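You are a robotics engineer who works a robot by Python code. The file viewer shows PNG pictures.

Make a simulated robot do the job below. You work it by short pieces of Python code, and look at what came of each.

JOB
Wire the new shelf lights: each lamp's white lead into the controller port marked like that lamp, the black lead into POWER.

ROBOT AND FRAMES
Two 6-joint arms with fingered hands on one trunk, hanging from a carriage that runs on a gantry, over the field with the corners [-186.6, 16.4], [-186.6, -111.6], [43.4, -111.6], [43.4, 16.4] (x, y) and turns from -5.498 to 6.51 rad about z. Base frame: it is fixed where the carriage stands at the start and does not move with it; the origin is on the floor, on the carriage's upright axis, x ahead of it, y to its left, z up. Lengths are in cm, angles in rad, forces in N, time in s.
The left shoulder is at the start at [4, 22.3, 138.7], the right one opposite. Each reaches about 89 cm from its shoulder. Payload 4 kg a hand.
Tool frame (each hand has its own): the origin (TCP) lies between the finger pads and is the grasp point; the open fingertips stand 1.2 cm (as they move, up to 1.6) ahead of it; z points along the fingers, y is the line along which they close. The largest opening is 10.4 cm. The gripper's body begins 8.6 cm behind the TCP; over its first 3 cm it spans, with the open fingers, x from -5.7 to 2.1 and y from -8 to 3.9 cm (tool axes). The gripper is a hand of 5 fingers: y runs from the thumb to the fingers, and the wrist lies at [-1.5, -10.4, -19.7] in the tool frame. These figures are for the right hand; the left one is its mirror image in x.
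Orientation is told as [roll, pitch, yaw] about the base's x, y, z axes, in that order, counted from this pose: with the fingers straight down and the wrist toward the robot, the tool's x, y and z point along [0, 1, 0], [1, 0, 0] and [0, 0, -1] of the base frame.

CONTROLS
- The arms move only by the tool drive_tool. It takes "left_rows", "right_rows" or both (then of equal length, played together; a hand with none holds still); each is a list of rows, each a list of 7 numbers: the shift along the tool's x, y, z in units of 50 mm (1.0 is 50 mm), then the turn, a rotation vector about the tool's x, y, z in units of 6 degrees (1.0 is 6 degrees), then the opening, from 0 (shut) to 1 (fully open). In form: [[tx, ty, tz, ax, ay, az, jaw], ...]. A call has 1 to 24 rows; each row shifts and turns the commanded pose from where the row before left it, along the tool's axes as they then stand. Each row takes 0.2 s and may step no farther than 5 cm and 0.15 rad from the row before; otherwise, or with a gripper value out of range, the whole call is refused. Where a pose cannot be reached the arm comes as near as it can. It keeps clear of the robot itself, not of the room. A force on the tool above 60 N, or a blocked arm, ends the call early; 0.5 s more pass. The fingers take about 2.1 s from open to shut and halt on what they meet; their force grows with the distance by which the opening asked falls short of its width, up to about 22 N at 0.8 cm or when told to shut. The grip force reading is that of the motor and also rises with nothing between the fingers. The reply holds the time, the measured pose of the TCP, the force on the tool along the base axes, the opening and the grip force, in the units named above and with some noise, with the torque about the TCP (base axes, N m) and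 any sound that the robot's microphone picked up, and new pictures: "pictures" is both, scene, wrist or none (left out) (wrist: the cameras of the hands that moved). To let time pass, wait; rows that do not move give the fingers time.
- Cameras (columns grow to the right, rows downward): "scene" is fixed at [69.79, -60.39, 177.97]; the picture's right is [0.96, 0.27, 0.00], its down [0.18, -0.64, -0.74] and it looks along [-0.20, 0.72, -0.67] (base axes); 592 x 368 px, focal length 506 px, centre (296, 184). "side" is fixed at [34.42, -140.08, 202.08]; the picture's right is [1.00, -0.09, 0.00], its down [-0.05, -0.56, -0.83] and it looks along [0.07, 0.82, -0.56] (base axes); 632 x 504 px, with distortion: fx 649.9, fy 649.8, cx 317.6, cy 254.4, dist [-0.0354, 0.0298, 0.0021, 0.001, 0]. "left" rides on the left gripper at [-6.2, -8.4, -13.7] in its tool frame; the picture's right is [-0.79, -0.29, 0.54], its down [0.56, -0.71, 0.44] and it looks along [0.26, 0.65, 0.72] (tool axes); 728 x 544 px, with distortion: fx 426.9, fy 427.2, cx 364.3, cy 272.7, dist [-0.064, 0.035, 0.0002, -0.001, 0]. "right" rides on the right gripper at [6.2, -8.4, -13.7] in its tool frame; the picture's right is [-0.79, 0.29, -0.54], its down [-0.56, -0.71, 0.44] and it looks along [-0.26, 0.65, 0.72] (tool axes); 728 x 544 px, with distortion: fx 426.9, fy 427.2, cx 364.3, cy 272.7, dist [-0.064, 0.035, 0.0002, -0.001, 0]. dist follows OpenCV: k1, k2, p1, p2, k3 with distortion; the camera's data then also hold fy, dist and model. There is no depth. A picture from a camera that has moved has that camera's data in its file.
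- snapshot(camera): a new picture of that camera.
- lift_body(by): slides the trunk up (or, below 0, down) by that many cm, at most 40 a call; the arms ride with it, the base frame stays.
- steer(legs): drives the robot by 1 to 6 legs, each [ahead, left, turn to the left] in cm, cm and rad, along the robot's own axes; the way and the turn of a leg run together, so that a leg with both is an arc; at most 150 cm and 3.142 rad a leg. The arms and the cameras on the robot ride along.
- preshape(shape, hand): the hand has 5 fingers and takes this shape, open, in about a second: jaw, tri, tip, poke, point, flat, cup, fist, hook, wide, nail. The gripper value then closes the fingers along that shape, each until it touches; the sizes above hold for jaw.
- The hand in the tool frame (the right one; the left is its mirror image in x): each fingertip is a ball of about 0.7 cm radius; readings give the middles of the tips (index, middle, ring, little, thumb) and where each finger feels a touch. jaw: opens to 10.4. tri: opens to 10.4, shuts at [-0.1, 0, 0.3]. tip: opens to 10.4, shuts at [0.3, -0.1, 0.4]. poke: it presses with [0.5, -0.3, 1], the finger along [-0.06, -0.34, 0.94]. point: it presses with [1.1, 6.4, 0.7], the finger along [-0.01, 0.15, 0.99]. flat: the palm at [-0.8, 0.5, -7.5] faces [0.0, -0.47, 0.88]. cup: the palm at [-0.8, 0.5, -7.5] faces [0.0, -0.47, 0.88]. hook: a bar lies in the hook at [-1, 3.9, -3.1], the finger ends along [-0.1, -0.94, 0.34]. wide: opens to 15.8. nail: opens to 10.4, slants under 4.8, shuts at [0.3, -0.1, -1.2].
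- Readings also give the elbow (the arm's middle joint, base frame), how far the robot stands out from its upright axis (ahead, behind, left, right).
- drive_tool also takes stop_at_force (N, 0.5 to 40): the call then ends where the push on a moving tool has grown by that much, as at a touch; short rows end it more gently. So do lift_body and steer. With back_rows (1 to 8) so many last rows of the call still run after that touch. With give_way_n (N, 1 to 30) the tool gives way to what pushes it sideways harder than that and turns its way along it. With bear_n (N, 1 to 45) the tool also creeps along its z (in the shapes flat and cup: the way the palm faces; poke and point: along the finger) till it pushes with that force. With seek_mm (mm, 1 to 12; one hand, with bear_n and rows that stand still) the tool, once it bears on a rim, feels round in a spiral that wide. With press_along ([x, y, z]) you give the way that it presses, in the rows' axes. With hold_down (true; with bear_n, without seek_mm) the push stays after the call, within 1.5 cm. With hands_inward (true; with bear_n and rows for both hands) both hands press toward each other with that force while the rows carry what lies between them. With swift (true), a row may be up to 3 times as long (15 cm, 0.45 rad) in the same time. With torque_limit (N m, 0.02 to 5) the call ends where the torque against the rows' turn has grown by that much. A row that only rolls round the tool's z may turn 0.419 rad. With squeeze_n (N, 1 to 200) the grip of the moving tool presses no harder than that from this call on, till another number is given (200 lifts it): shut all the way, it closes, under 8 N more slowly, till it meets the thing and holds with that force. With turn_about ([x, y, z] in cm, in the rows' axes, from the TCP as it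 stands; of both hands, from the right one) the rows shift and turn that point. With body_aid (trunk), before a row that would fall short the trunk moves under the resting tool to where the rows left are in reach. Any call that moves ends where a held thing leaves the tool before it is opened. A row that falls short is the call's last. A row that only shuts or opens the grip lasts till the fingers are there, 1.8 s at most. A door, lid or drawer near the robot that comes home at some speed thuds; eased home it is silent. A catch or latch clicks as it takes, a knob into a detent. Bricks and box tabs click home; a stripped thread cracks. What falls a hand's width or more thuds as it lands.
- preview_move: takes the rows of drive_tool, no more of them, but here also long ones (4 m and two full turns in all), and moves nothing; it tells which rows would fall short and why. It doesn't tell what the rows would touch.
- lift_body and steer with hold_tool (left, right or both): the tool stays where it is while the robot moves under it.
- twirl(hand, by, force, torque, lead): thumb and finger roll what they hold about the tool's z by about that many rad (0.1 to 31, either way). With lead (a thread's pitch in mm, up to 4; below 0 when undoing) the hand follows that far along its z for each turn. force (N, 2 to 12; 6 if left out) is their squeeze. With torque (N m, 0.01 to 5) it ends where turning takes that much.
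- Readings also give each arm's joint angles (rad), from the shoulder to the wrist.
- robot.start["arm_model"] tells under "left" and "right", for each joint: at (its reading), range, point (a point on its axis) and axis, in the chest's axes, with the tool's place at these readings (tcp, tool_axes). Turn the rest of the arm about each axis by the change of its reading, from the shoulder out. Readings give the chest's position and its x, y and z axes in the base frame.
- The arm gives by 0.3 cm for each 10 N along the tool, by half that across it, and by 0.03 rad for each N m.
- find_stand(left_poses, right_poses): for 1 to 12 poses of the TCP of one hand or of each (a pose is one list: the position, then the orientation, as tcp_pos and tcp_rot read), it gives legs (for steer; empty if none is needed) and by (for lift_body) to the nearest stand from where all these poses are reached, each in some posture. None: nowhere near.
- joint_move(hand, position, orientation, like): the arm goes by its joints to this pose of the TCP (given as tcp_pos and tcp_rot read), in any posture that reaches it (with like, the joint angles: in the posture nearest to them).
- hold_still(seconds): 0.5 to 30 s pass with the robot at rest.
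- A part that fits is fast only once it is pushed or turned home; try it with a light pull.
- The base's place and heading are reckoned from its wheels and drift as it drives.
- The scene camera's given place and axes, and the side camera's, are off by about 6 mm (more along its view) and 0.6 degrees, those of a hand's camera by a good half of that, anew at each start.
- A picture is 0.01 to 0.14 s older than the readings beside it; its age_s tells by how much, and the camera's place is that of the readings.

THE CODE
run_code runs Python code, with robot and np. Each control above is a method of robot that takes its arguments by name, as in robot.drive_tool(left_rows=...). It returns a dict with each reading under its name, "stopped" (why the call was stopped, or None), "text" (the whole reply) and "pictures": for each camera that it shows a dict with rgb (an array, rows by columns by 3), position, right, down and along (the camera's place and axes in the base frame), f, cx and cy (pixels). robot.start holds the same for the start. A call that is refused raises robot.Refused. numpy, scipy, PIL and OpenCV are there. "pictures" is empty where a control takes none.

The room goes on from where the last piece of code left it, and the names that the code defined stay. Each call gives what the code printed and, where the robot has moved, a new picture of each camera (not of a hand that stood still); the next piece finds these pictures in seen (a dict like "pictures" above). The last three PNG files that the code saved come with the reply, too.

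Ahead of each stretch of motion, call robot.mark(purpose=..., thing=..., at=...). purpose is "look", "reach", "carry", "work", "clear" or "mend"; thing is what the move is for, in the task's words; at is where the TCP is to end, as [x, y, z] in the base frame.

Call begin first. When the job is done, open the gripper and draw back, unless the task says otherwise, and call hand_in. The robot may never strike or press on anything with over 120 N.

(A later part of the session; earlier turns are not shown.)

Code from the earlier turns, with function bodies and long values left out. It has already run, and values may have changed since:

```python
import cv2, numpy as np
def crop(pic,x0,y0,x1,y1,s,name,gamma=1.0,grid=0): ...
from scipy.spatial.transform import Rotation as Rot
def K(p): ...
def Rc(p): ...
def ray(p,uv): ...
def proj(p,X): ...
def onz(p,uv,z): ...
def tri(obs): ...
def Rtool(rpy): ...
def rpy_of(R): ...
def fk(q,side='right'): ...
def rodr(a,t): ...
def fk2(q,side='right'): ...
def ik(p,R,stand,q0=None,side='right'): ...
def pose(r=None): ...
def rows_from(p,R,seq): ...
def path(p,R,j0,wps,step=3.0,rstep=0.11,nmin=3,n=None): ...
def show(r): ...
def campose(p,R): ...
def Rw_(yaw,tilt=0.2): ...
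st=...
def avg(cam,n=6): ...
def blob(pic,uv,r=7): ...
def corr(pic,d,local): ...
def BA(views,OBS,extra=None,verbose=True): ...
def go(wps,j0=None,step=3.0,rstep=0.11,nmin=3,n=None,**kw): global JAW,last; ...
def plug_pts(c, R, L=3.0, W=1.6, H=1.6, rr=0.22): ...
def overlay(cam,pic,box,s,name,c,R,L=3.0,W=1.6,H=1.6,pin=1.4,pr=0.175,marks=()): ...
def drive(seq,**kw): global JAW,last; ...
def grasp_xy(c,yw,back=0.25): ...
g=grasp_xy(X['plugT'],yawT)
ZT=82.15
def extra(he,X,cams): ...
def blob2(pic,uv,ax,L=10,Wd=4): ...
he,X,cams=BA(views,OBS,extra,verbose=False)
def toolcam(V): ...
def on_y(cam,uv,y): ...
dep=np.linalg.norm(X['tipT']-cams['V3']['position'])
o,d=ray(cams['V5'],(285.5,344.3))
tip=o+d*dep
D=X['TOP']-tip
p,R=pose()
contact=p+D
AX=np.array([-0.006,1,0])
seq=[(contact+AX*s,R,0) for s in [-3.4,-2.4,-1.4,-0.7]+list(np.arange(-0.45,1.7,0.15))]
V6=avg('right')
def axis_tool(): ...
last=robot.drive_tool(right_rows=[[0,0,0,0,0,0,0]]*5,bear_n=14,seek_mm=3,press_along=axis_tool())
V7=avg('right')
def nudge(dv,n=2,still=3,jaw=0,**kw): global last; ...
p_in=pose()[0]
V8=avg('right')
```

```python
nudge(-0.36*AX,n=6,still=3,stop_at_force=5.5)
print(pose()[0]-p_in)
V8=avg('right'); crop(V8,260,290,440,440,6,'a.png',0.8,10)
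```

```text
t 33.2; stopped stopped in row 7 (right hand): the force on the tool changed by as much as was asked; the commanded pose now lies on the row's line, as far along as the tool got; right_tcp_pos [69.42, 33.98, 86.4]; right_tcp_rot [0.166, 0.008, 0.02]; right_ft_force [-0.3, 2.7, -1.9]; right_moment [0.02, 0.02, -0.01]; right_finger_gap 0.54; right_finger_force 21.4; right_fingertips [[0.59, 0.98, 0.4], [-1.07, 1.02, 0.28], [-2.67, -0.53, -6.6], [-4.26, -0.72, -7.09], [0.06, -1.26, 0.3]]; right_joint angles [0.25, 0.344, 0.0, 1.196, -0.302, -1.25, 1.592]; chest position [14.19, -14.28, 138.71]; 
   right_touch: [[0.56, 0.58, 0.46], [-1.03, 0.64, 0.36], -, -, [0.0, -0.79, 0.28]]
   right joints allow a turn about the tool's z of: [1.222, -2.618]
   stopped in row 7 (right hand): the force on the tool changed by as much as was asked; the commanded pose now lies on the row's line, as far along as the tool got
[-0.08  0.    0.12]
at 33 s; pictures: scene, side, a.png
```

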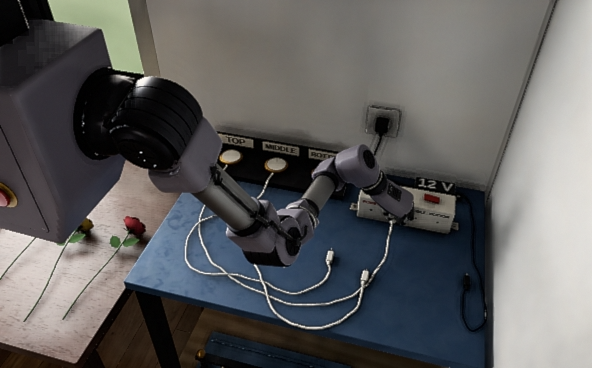

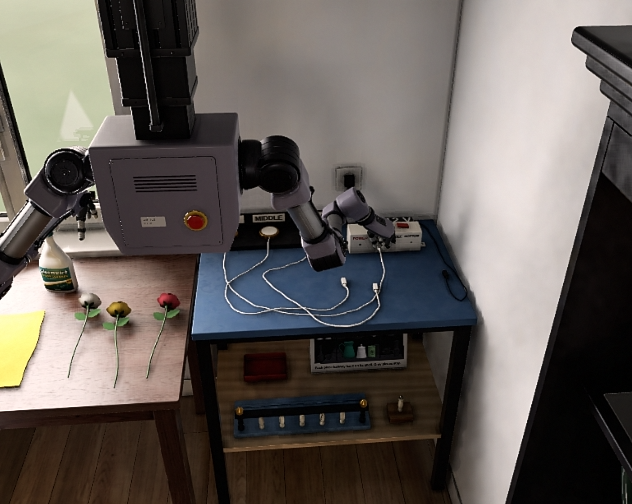

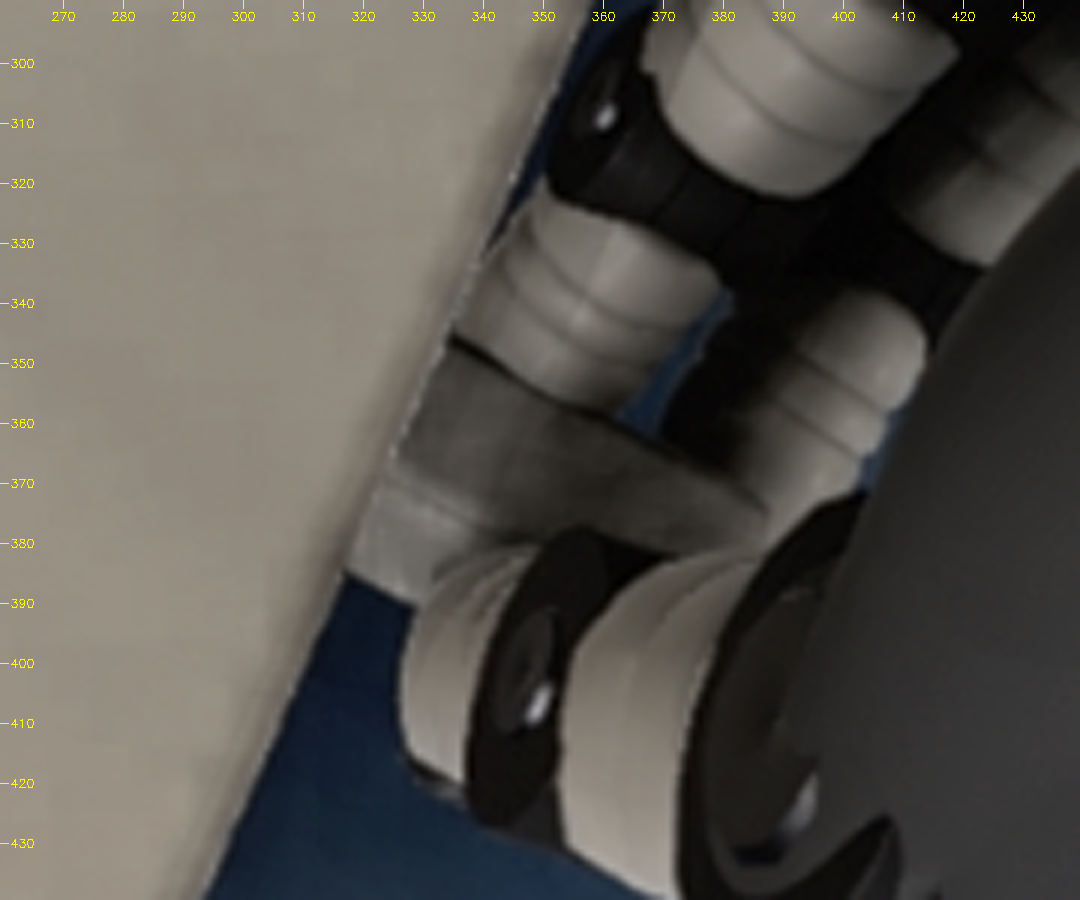

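```python
S2=avg('side'); C2=avg('scene')
crop(C2,250,215,420,340,8,'a.png',0.8,10)
crop(S2,290,240,410,335,10,'b.png',0.8,10)
```

```text
at 33 s; pictures: a.png, b.png
```

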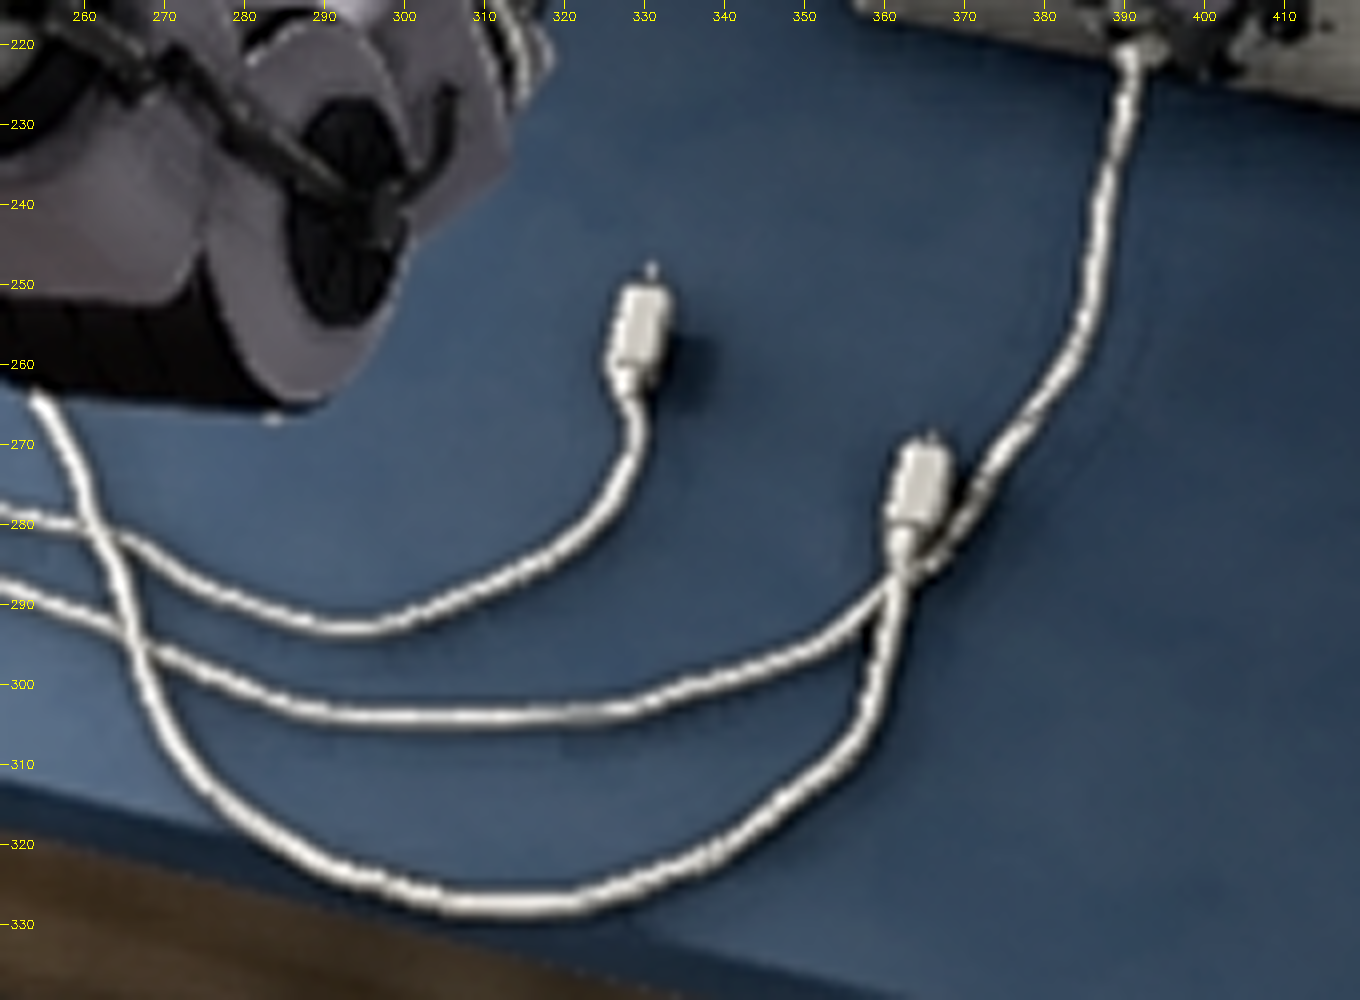

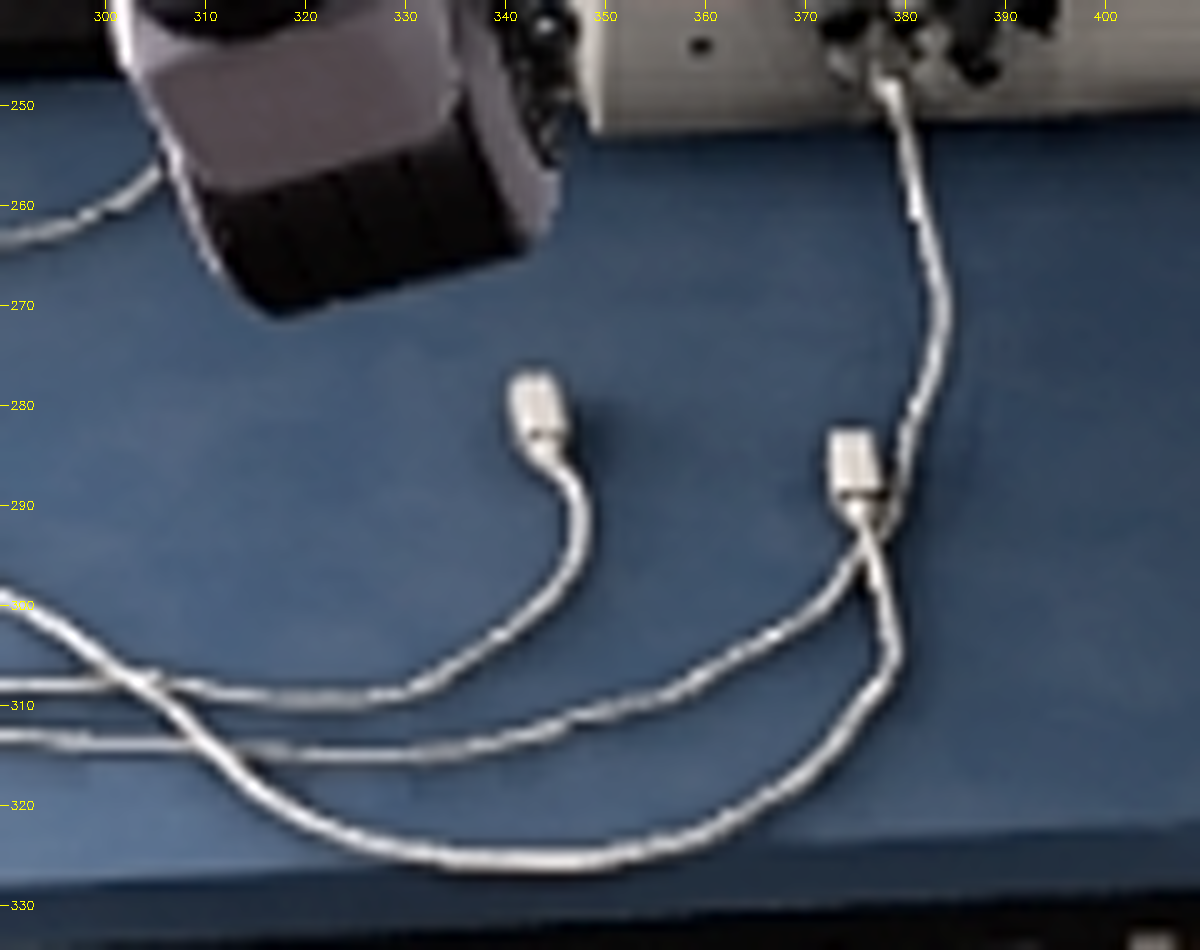

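```python
p,R=pose()
robot.mark(purpose='clear',thing="TOP lamp's white lead",at=[float(v) for v in p+[0,-0.8,2.5]])
last=robot.drive_tool(right_rows=[[0,0,0,0,0,0,0.28]]); JAW=0.28; show(last)
gB=grasp_xy(X['plugB'],-0.05)
robot.mark(purpose='reach',thing="BOTTOM lamp's white lead",at=[float(gB[0]),float(gB[1]),83.6])
p,R=pose()
go([(p+[0,-0.8,2.4],R,0.29),((67.3,24,89.3),Rw_(0,0.15),0.3),((gB[0],gB[1],86.6),Rw_(-0.05,0.1),0.3)],step=2.3)
V9=avg('right'); V9['tcp']=pose()
crop(V9,220,270,480,500,5,'a.png',0.8,10)
C2=avg('scene');crop(C2,350,185,460,250,10,'b.png',0.8,10)
```

```text
t 34.9; stopped None; right_tcp_pos [69.42, 33.84, 86.42]; right_tcp_rot [0.165, 0.008, 0.019]; right_ft_force [0.3, 0.1, -0.5]; right_moment [0.01, -0.04, 0.01]; right_finger_gap 3.12; right_finger_force 0.1; right_fingertips [[0.7, 2.21, 0.43], [-1.02, 2.08, 0.46], [-2.53, -0.71, -5.58], [-4.26, -0.93, -6.2], [-0.03, -2.23, 0.35]]; right_joint angles [0.248, 0.344, 0.0, 1.197, -0.302, -1.251, 1.59]; chest position [14.2, -14.3, 138.71]; 
   right_mean force: [-0.13, 0.68, -0.26]
   right joints allow a turn about the tool's z of: [1.222, -2.618]
t 38.0; stopped None; right_tcp_pos [65.71, 15.45, 86.53]; right_tcp_rot [0.109, -0.001, -0.045]; right_ft_force [-0.2, 0.5, 0.9]; right_moment [-0.03, -0.01, 0.01]; right_finger_gap 3.24; right_finger_force 0.1; right_fingertips [[0.77, 2.36, 0.36], [-0.97, 2.17, 0.39], [-2.59, -0.66, -5.48], [-4.26, -0.93, -6.2], [-0.03, -2.23, 0.35]]; right_joint angles [-0.333, 0.445, 0.0, 1.817, -0.236, -1.47, 1.799]; chest position [14.21, -14.3, 138.71]; 
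   right joints allow a turn about the tool's z of: [0.873, -1.571]
at 38 s; pictures: scene, right, side, a.png, b.png
```

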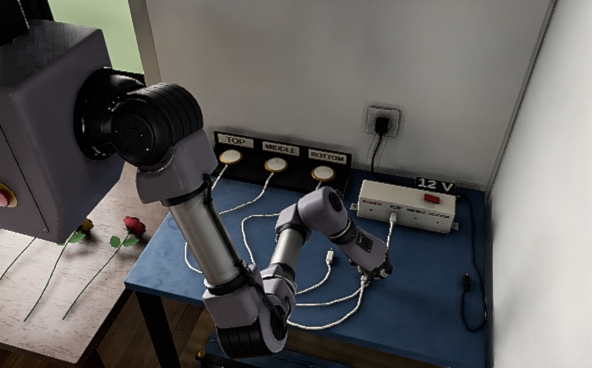

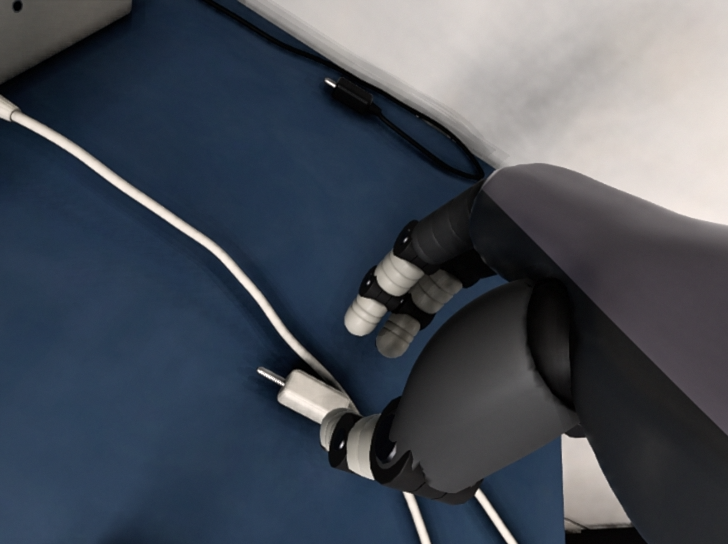

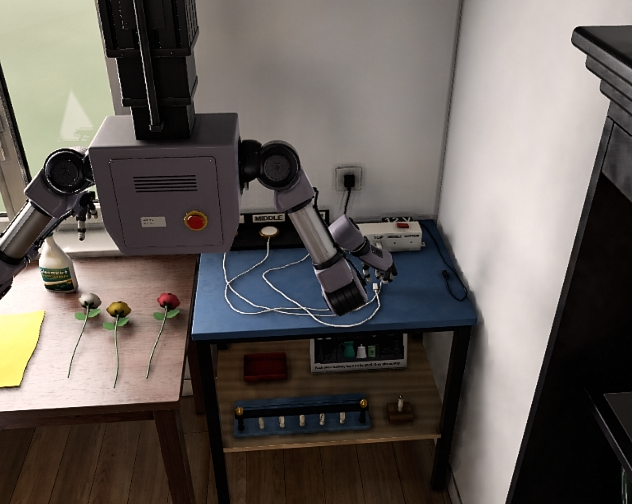

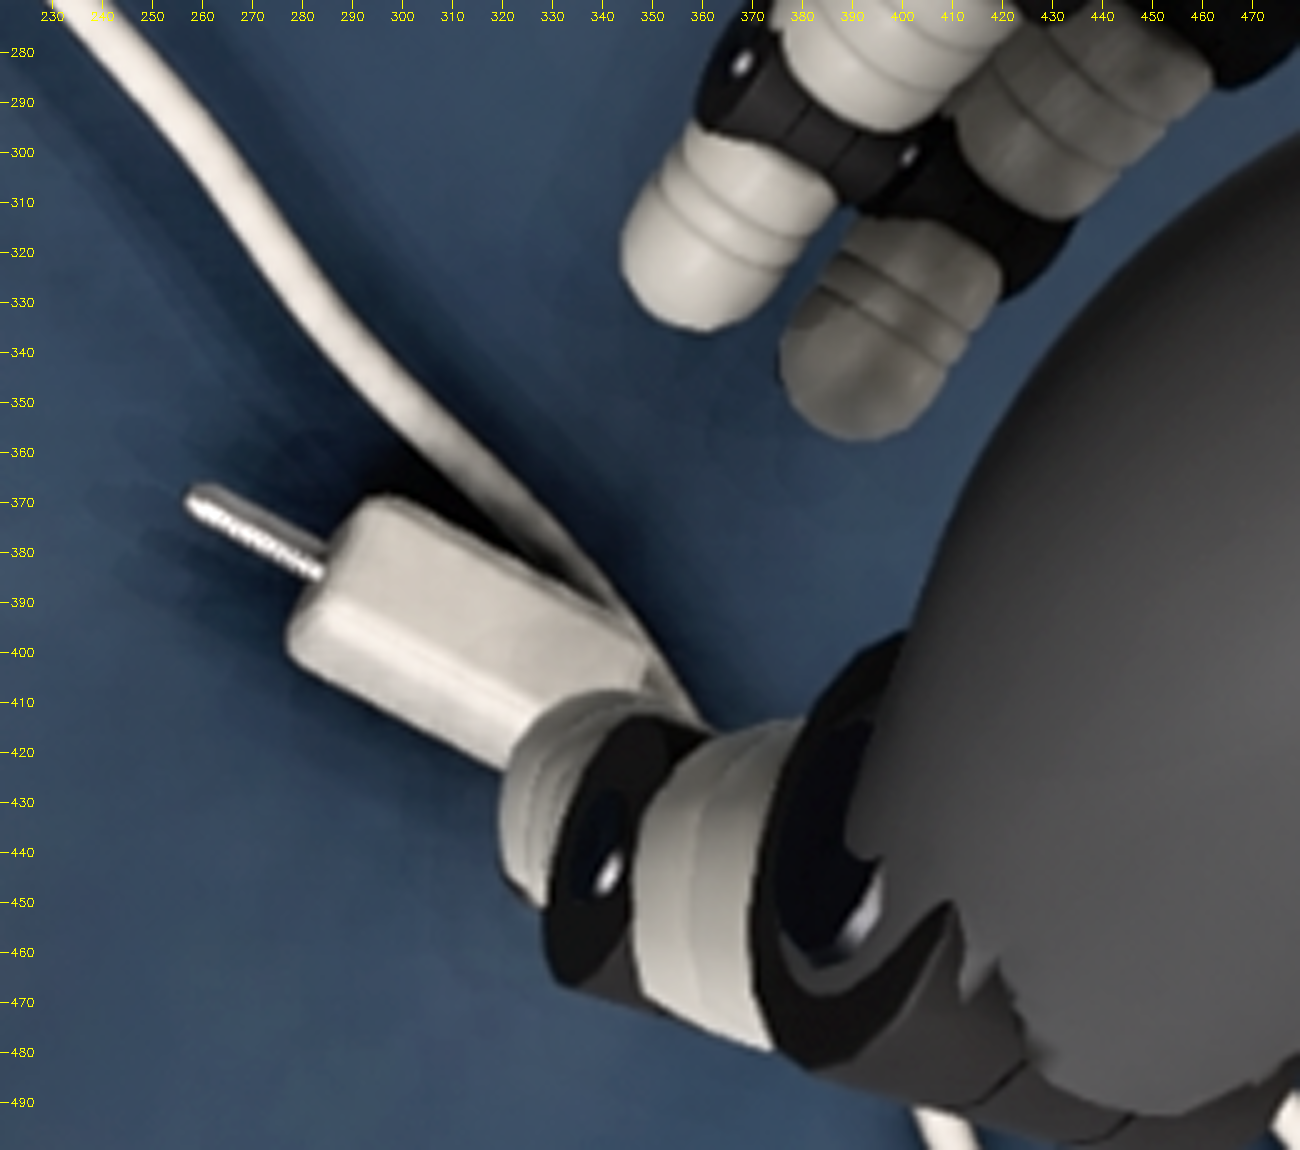

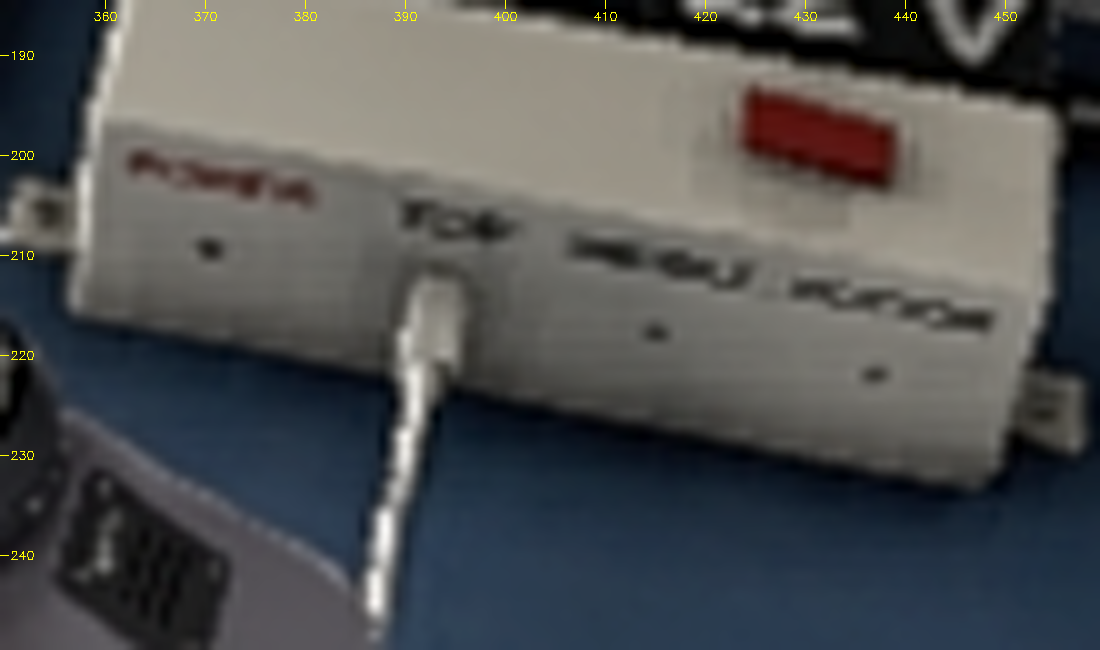

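```python
c9=corr(V9,he,True)
print(proj(c9,X['BOTTOM']),proj(c9,X['tipP']))
for uv in [(215,249),(260,295),(280,326),(300,351),(320,371),(335,386),(347,400),(357,416)]: print(uv,onz(c9,uv,ZT+0.24))
tB=onz(c9,(258.5,369),ZT+0.7); print('tip',tB)
def seg_white(pic,box,thr=120):
    x0,y0,x1,y1=box; g=pic['rgb'][y0:y1,x0:x1].astype(float); return g[...,0]
cB=onz(c9,(313.2,397.5),ZT+0.7); d=tB-cB; yB=np.arctan2(-d[0],d[1]); print(cB,yB,np.linalg.norm(d))
overlay(c9,V9,(245,345,385,445),8,'a.png',cB,rodr([0,0,1],yB),2.8,1.4,1.4)
S2=avg('side'); C2=avg('scene')
overlay(cams['side'],S2,(360,270,395,305),24,'b.png',cB,rodr([0,0,1],yB),2.8,1.4,1.4)
```

```text
[101.01 -24.01] [327.48  82.13]
(215, 249) [70.32 23.23 82.39]
(260, 295) [69.17 20.24 82.39]
(280, 326) [68.16 18.72 82.39]
(300, 351) [67.45 17.36 82.39]
(320, 371) [66.97 16.1  82.39]
(335, 386) [66.62 15.17 82.39]
(347, 400) [66.24 14.39 82.39]
(357, 416) [65.74 13.68 82.39]
tip [65.55 18.82 82.85]
[65.45 16.09 82.85] -0.03654587349548424 2.7312924731118726
at 38 s; pictures: a.png, b.png
```

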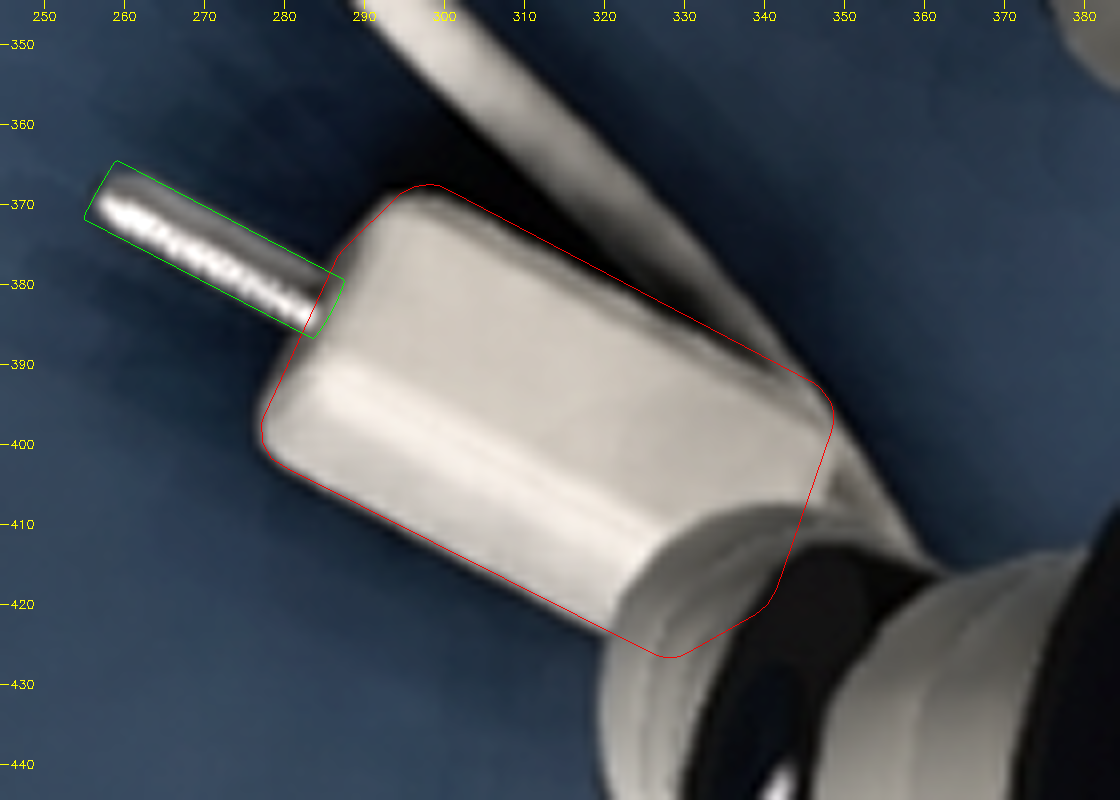

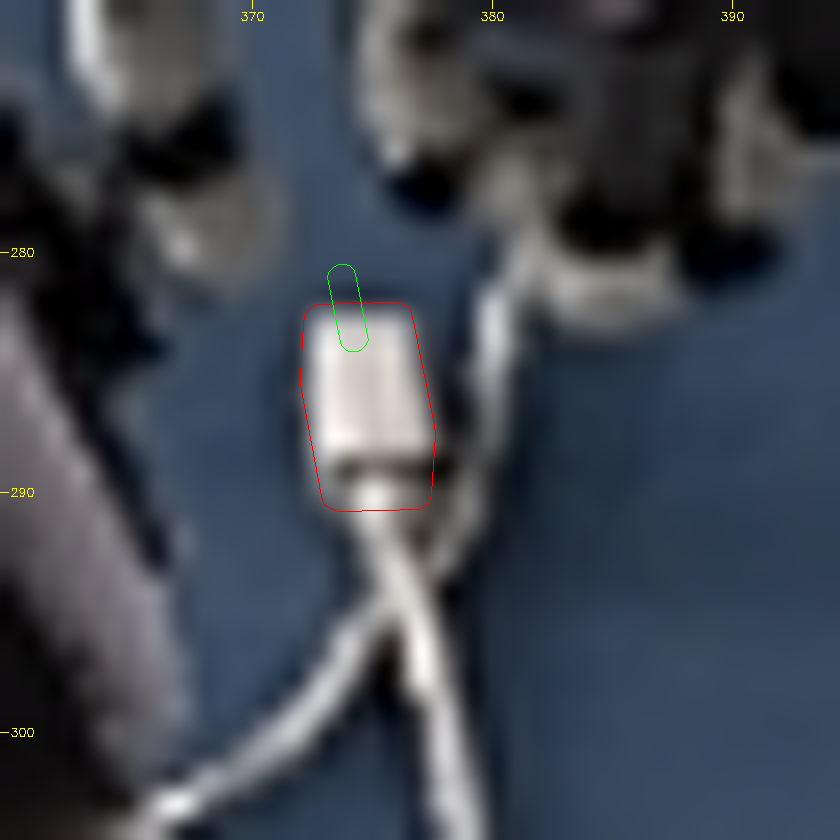

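```python
print(proj(c9,X['MIDDLE']),blob(V9,(17,7),6))
def Rg_(yaw,tilt,roll=0): return Rot.from_euler('z',yaw).as_matrix()@Rot.from_euler('y',-roll).as_matrix()@Rtool([tilt,0,0])
yB=-0.04; RB=Rg_(yB,0.10,0.10)
g=grasp_xy(cB,yB,back=0.25); g[0]-=0.07; g[2]=83.53; print(g)
st=(14.19,-14.31,1.539,138.71)
for pp in [g,(80.3,34,86.2),(80.3,28,86.2)]: print(ik(pp,RB,st,last['right_joint angles'])[:3])
robot.mark(purpose='reach',thing="BOTTOM lamp's white lead",at=[float(v) for v in g])
p,R=pose()
seq=path(p,R,JAW,[(g+[0,0,1.8],RB,0.26),(g+[0,0,0.5],RB,0.26)],n=5)
seq+=[(g+[0,0,z],RB,0.26) for z in (0.3,0.15,0.0,0.0)]
drive(seq,stop_at_force=2.5)
V10=avg('right'); V10['tcp']=pose(); c10=corr(V10,he,True)
overlay(c10,V10,(260,300,420,440),7,'a.png',cB,rodr([0,0,1],yB),2.8,1.4,1.4)
p,R=pose(); print([(p+R@f-[0,0,ZT]) for f in np.array(last['right_fingertips'])[[0,1,4]]])
```

```text
numpy/_core/fromnumeric.py:3860: RuntimeWarning: Mean of empty slice.
  return _methods._mean(a, axis=axis, dtype=dtype,
numpy/_core/_methods.py:144: RuntimeWarning: invalid value encountered in scalar divide
  ret = ret.dtype.type(ret / rcount)
Traceback (most recent call last):
  File "code28", line 2, in <module>
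    print(proj(c9,X['MIDDLE']),blob(V9,(17,7),6))
                               ~~~~^^^^^^^^^^^^^
  File "code12", line 18, in blob
    bg=np.median(w); d=np.clip(bg-w-0.3*(bg-w.min()),0,None); yy,xx=np.mgrid[:2*r+1,:2*r+1]
                                            ~~~~~^^
ValueError: zero-size array to reduction operation minimum which has no identity
at 38 s; pictures: none, as the robot has not moved
```

```python
print(proj(c9,X['MIDDLE']))
def Rg_(yaw,tilt,roll=0): return Rot.from_euler('z',yaw).as_matrix()@Rot.from_euler('y',-roll).as_matrix()@Rtool([tilt,0,0])
yB=-0.04; RB=Rg_(yB,0.10,0.10)
g=grasp_xy(cB,yB,back=0.25); g[0]-=0.07; g[2]=83.53; print(g)
st=(14.19,-14.31,1.539,138.71)
for pp in [g,(80.3,34,86.2),(80.3,28,86.2)]: print(ik(pp,RB,st,last['right_joint angles'])[:3])
robot.mark(purpose='reach',thing="BOTTOM lamp's white lead",at=[float(v) for v in g])
p,R=pose()
seq=path(p,R,JAW,[(g+[0,0,1.8],RB,0.26),(g+[0,0,0.5],RB,0.26)],n=5)
seq+=[(g+[0,0,z],RB,0.26) for z in (0.3,0.15,0.0,0.0)]
drive(seq,stop_at_force=2.5)
V10=avg('right'); V10['tcp']=pose(); c10=corr(V10,he,True)
overlay(c10,V10,(260,300,420,440),7,'a.png',cB,rodr([0,0,1],yB),2.8,1.4,1.4)
p,R=pose(); print([(p+R@f-[0,0,ZT]) for f in np.array(last['right_fingertips'])[[0,1,4]]])
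```

```text
[21.78  8.78]
[65.45 15.84 83.53]
(array([-0.29,  0.33,  0.  ,  1.66, -0.45, -1.37,  1.8 ]), np.float64(1.5298384276549253e-05), np.float64(0.6369063092026297))
(array([ 0.46,  0.44,  0.  ,  0.74, -0.38, -1.05,  1.61]), np.float64(0.0001893830455205561), np.float64(0.701619159046883))
(array([ 0.2 ,  0.52,  0.  ,  1.08, -0.25, -1.16,  1.62]), np.float64(0.00017668746315511685), np.float64(0.8445176209624559))
t 40.1; stopped None; right_tcp_pos [65.34, 16.02, 83.36]; right_tcp_rot [0.093, -0.1, -0.043]; right_ft_force [0.4, 0.1, -0.1]; right_moment [0.03, -0.02, 0.02]; right_finger_gap 2.68; right_finger_force 0.2; right_fingertips [[0.68, 2.05, 0.42], [-1.06, 2.12, 0.41], [-2.59, -0.66, -5.48], [-4.2, -1.06, -6.15], [-0.04, -2.14, 0.32]]; right_joint angles [-0.276, 0.321, 0.0, 1.653, -0.452, -1.381, 1.792]; chest position [14.19, -14.3, 138.71]; 
   right joints allow a turn about the tool's z of: [1.222, -4.189]
[array([67.44, 16.65,  1.06]), array([67.45, 14.91,  0.92]), array([63.24, 16.1 ,  0.68])]
at 40 s; pictures: scene, right, side, a.png
```

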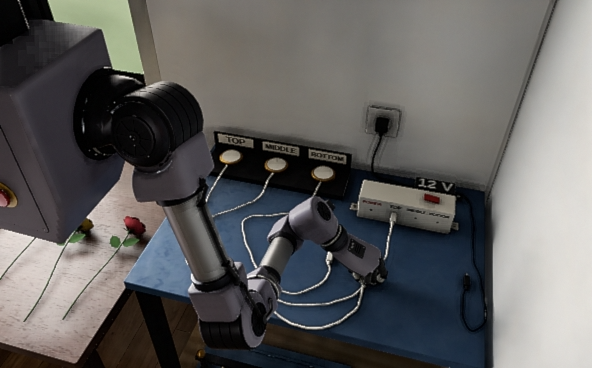

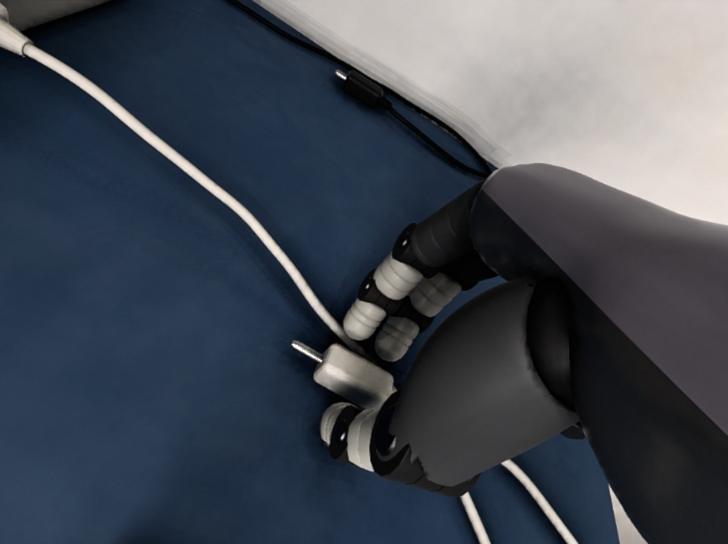

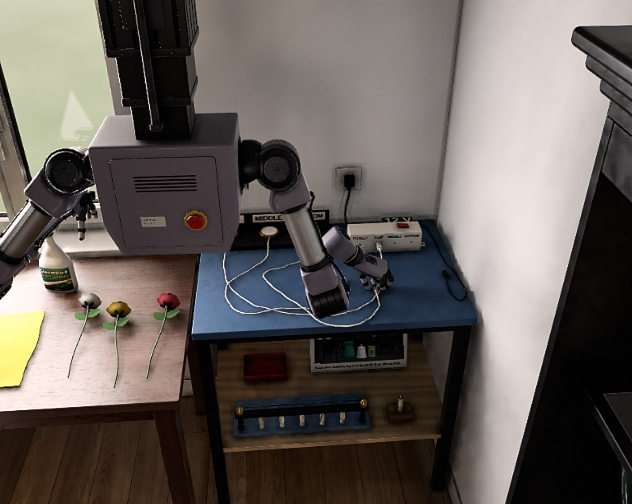

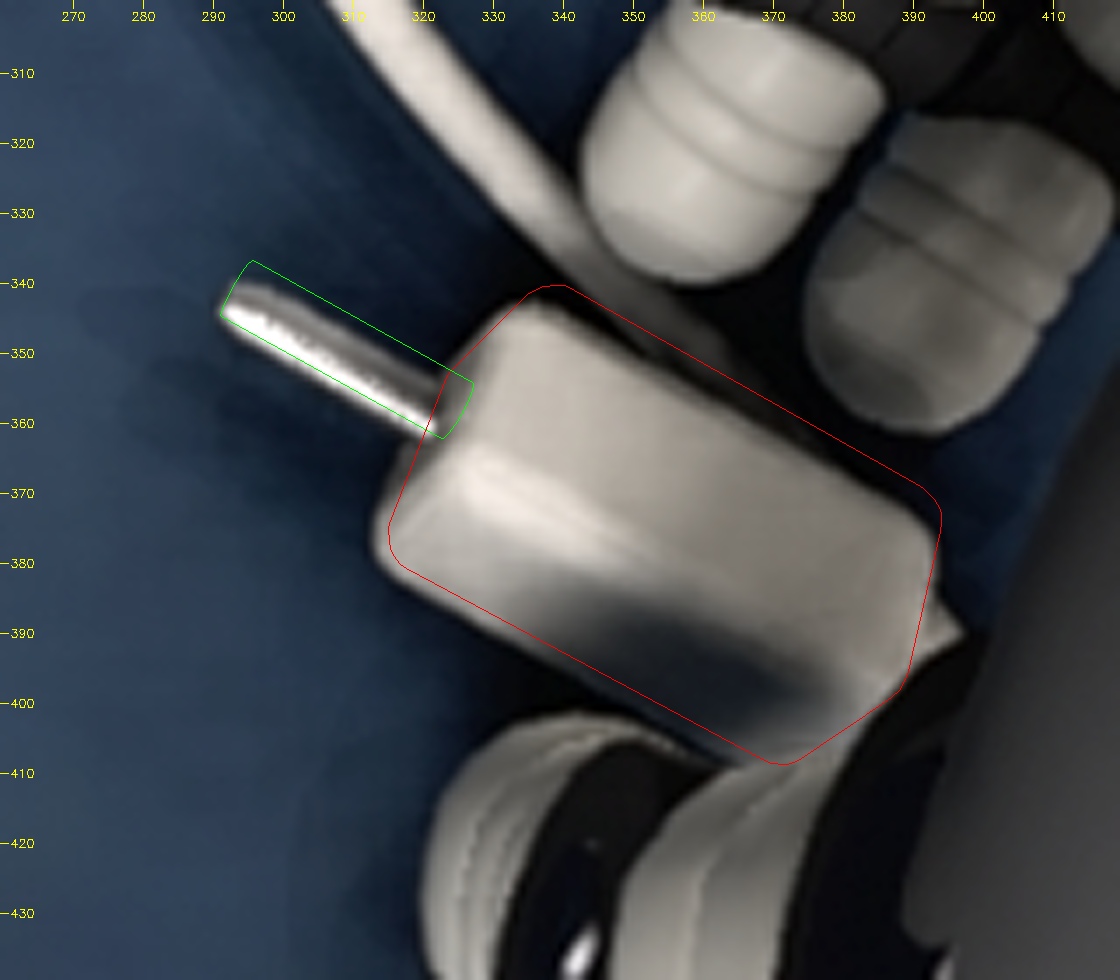

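```python
p,R=pose(); t=R.T@np.array([0,-0.2,0.08])/5
robot.mark(purpose='reach',thing="BOTTOM lamp's white lead",at=[float(v) for v in p+[0,-0.2,0.08]])
last=robot.drive_tool(right_rows=[[float(t[0]),float(t[1]),float(t[2]),0,0,0,0.26],[0,0,0,0,0,0,0],[0,0,0,0,0,0,0]]); JAW=0; show(last)
V11=avg('right'); V11['tcp']=pose(); c11=corr(V11,he,True)
overlay(c11,V11,(260,300,420,440),7,'a.png',cB,rodr([0,0,1],yB),2.8,1.4,1.4)
```

```text
t 41.8; stopped None; right_tcp_pos [65.4, 15.7, 83.63]; right_tcp_rot [0.094, -0.103, -0.046]; right_ft_force [-0.6, -0.7, -0.5]; right_moment [0.0, 0.01, 0.04]; right_finger_gap 0.88; right_finger_force 22.3; right_fingertips [[0.78, 1.21, 0.36], [-1.02, 1.07, 0.42], [-2.57, -0.66, -5.81], [-4.24, -1.08, -6.41], [0.04, -1.07, 0.27]]; right_joint angles [-0.284, 0.326, 0.0, 1.662, -0.449, -1.382, 1.796]; chest position [14.2, -14.3, 138.71]; 
   right_mean force: [0.26, -0.05, 0.34]
   right_touch: [[0.74, 0.78, 0.32], [-1.04, 0.67, 0.33], -, -, [0.01, -0.68, 0.38]]
   right joints allow a turn about the tool's z of: [1.222, -4.189]
at 42 s; pictures: scene, right, side, a.png
```

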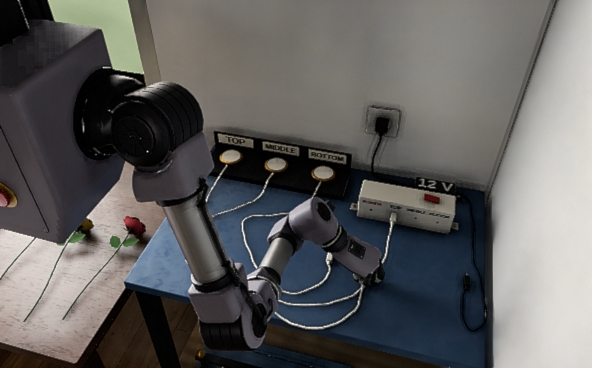

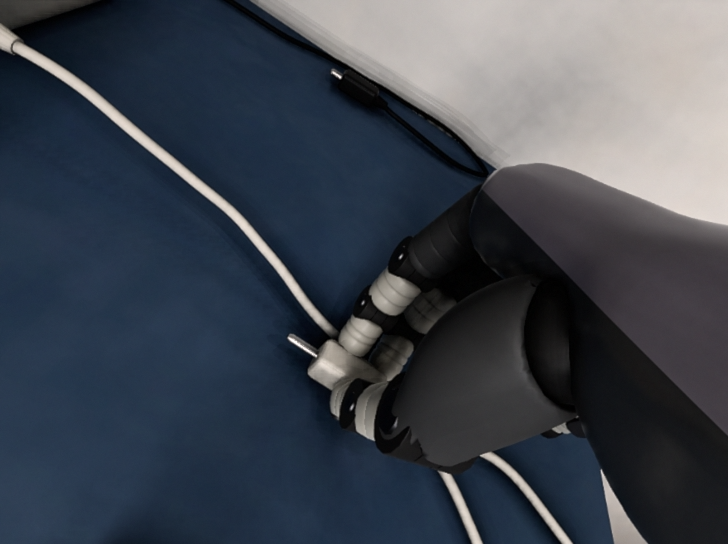

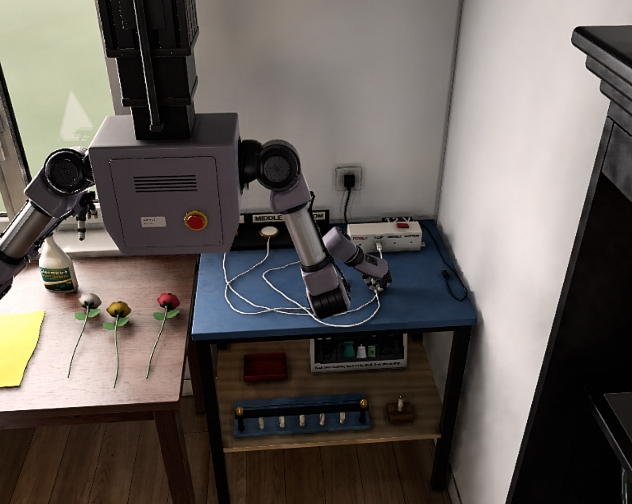

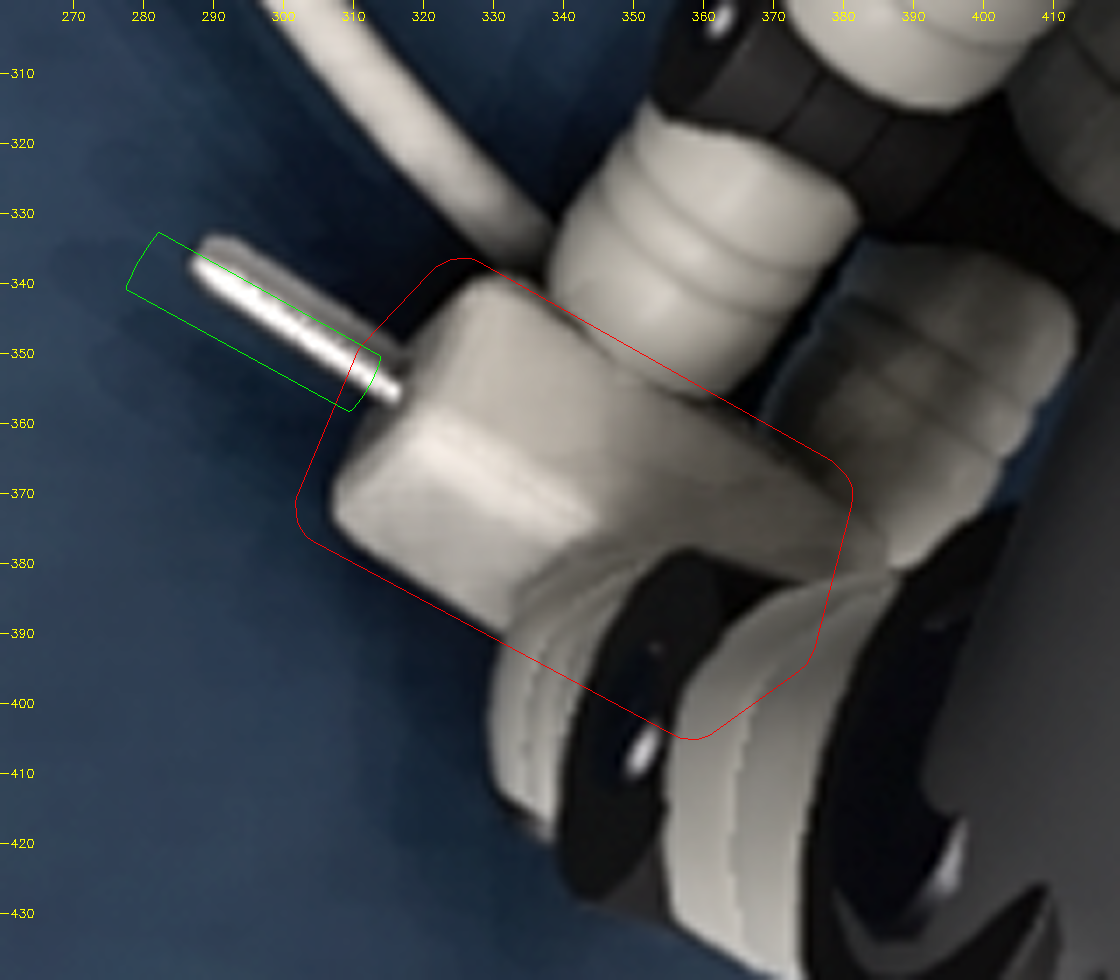

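```python
zc=ZT+0.7
a=onz(c11,(288.5,335.3),zc); b=onz(c11,(318,353),zc); e0=onz(c11,(332,339.5),zc+0.62); e1=onz(c11,(380,370),zc+0.62)
print(a,b,np.arctan2(-(a-b)[0],(a-b)[1]),np.arctan2(-(e0-e1)[0],(e0-e1)[1]),'depth',np.linalg.norm(a-c11['position']))
a=onz(c10,(292.7,341.5),zc); b=onz(c10,(322,358),zc); e0=onz(c10,(338,343.5),zc+0.62); e1=onz(c10,(388,372),zc+0.62)
print(a,b,np.arctan2(-(a-b)[0],(a-b)[1]),np.arctan2(-(e0-e1)[0],(e0-e1)[1]),'depth',np.linalg.norm(a-c10['position']))
p,R=pose()
robot.mark(purpose='carry',thing="BOTTOM lamp's white lead",at=[80.4,28.5,86.3])
go([(p+[0.5,0.5,3.2],R,0)],step=1.2)
V12=avg('right'); V12['tcp']=pose()
crop(V12,240,280,420,440,6,'a.png',0.8,10)
```

```text
[65.8  18.61 82.85] [65.7  17.26 82.85] -0.07797666834582452 -0.10352699850392977 depth 16.910723715743806
[65.52 18.91 82.85] [65.45 17.6  82.85] -0.04724826307564486 -0.045665267139214566 depth 16.67656139220119
t 43.1; stopped None; right_tcp_pos [65.95, 16.32, 86.96]; right_tcp_rot [0.092, -0.1, -0.045]; right_ft_force [-0.1, -0.6, -0.6]; right_moment [0.01, 0.02, -0.01]; right_finger_gap 0.77; right_finger_force 21.9; right_fingertips [[0.78, 1.21, 0.36], [-1.02, 1.07, 0.42], [-2.8, -0.52, -6.48], [-4.29, -0.8, -6.96], [0.04, -1.07, 0.27]]; right_joint angles [-0.286, 0.374, 0.0, 1.761, -0.396, -1.473, 1.763]; chest position [14.2, -14.3, 138.71]; 
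   right_touch: [[0.75, 0.79, 0.25], [-1.03, 0.66, 0.34], -, -, [0.0, -0.71, 0.25]]
   right joints allow a turn about the tool's z of: [0.873, -1.92]
at 43 s; pictures: scene, right, side, a.png
```

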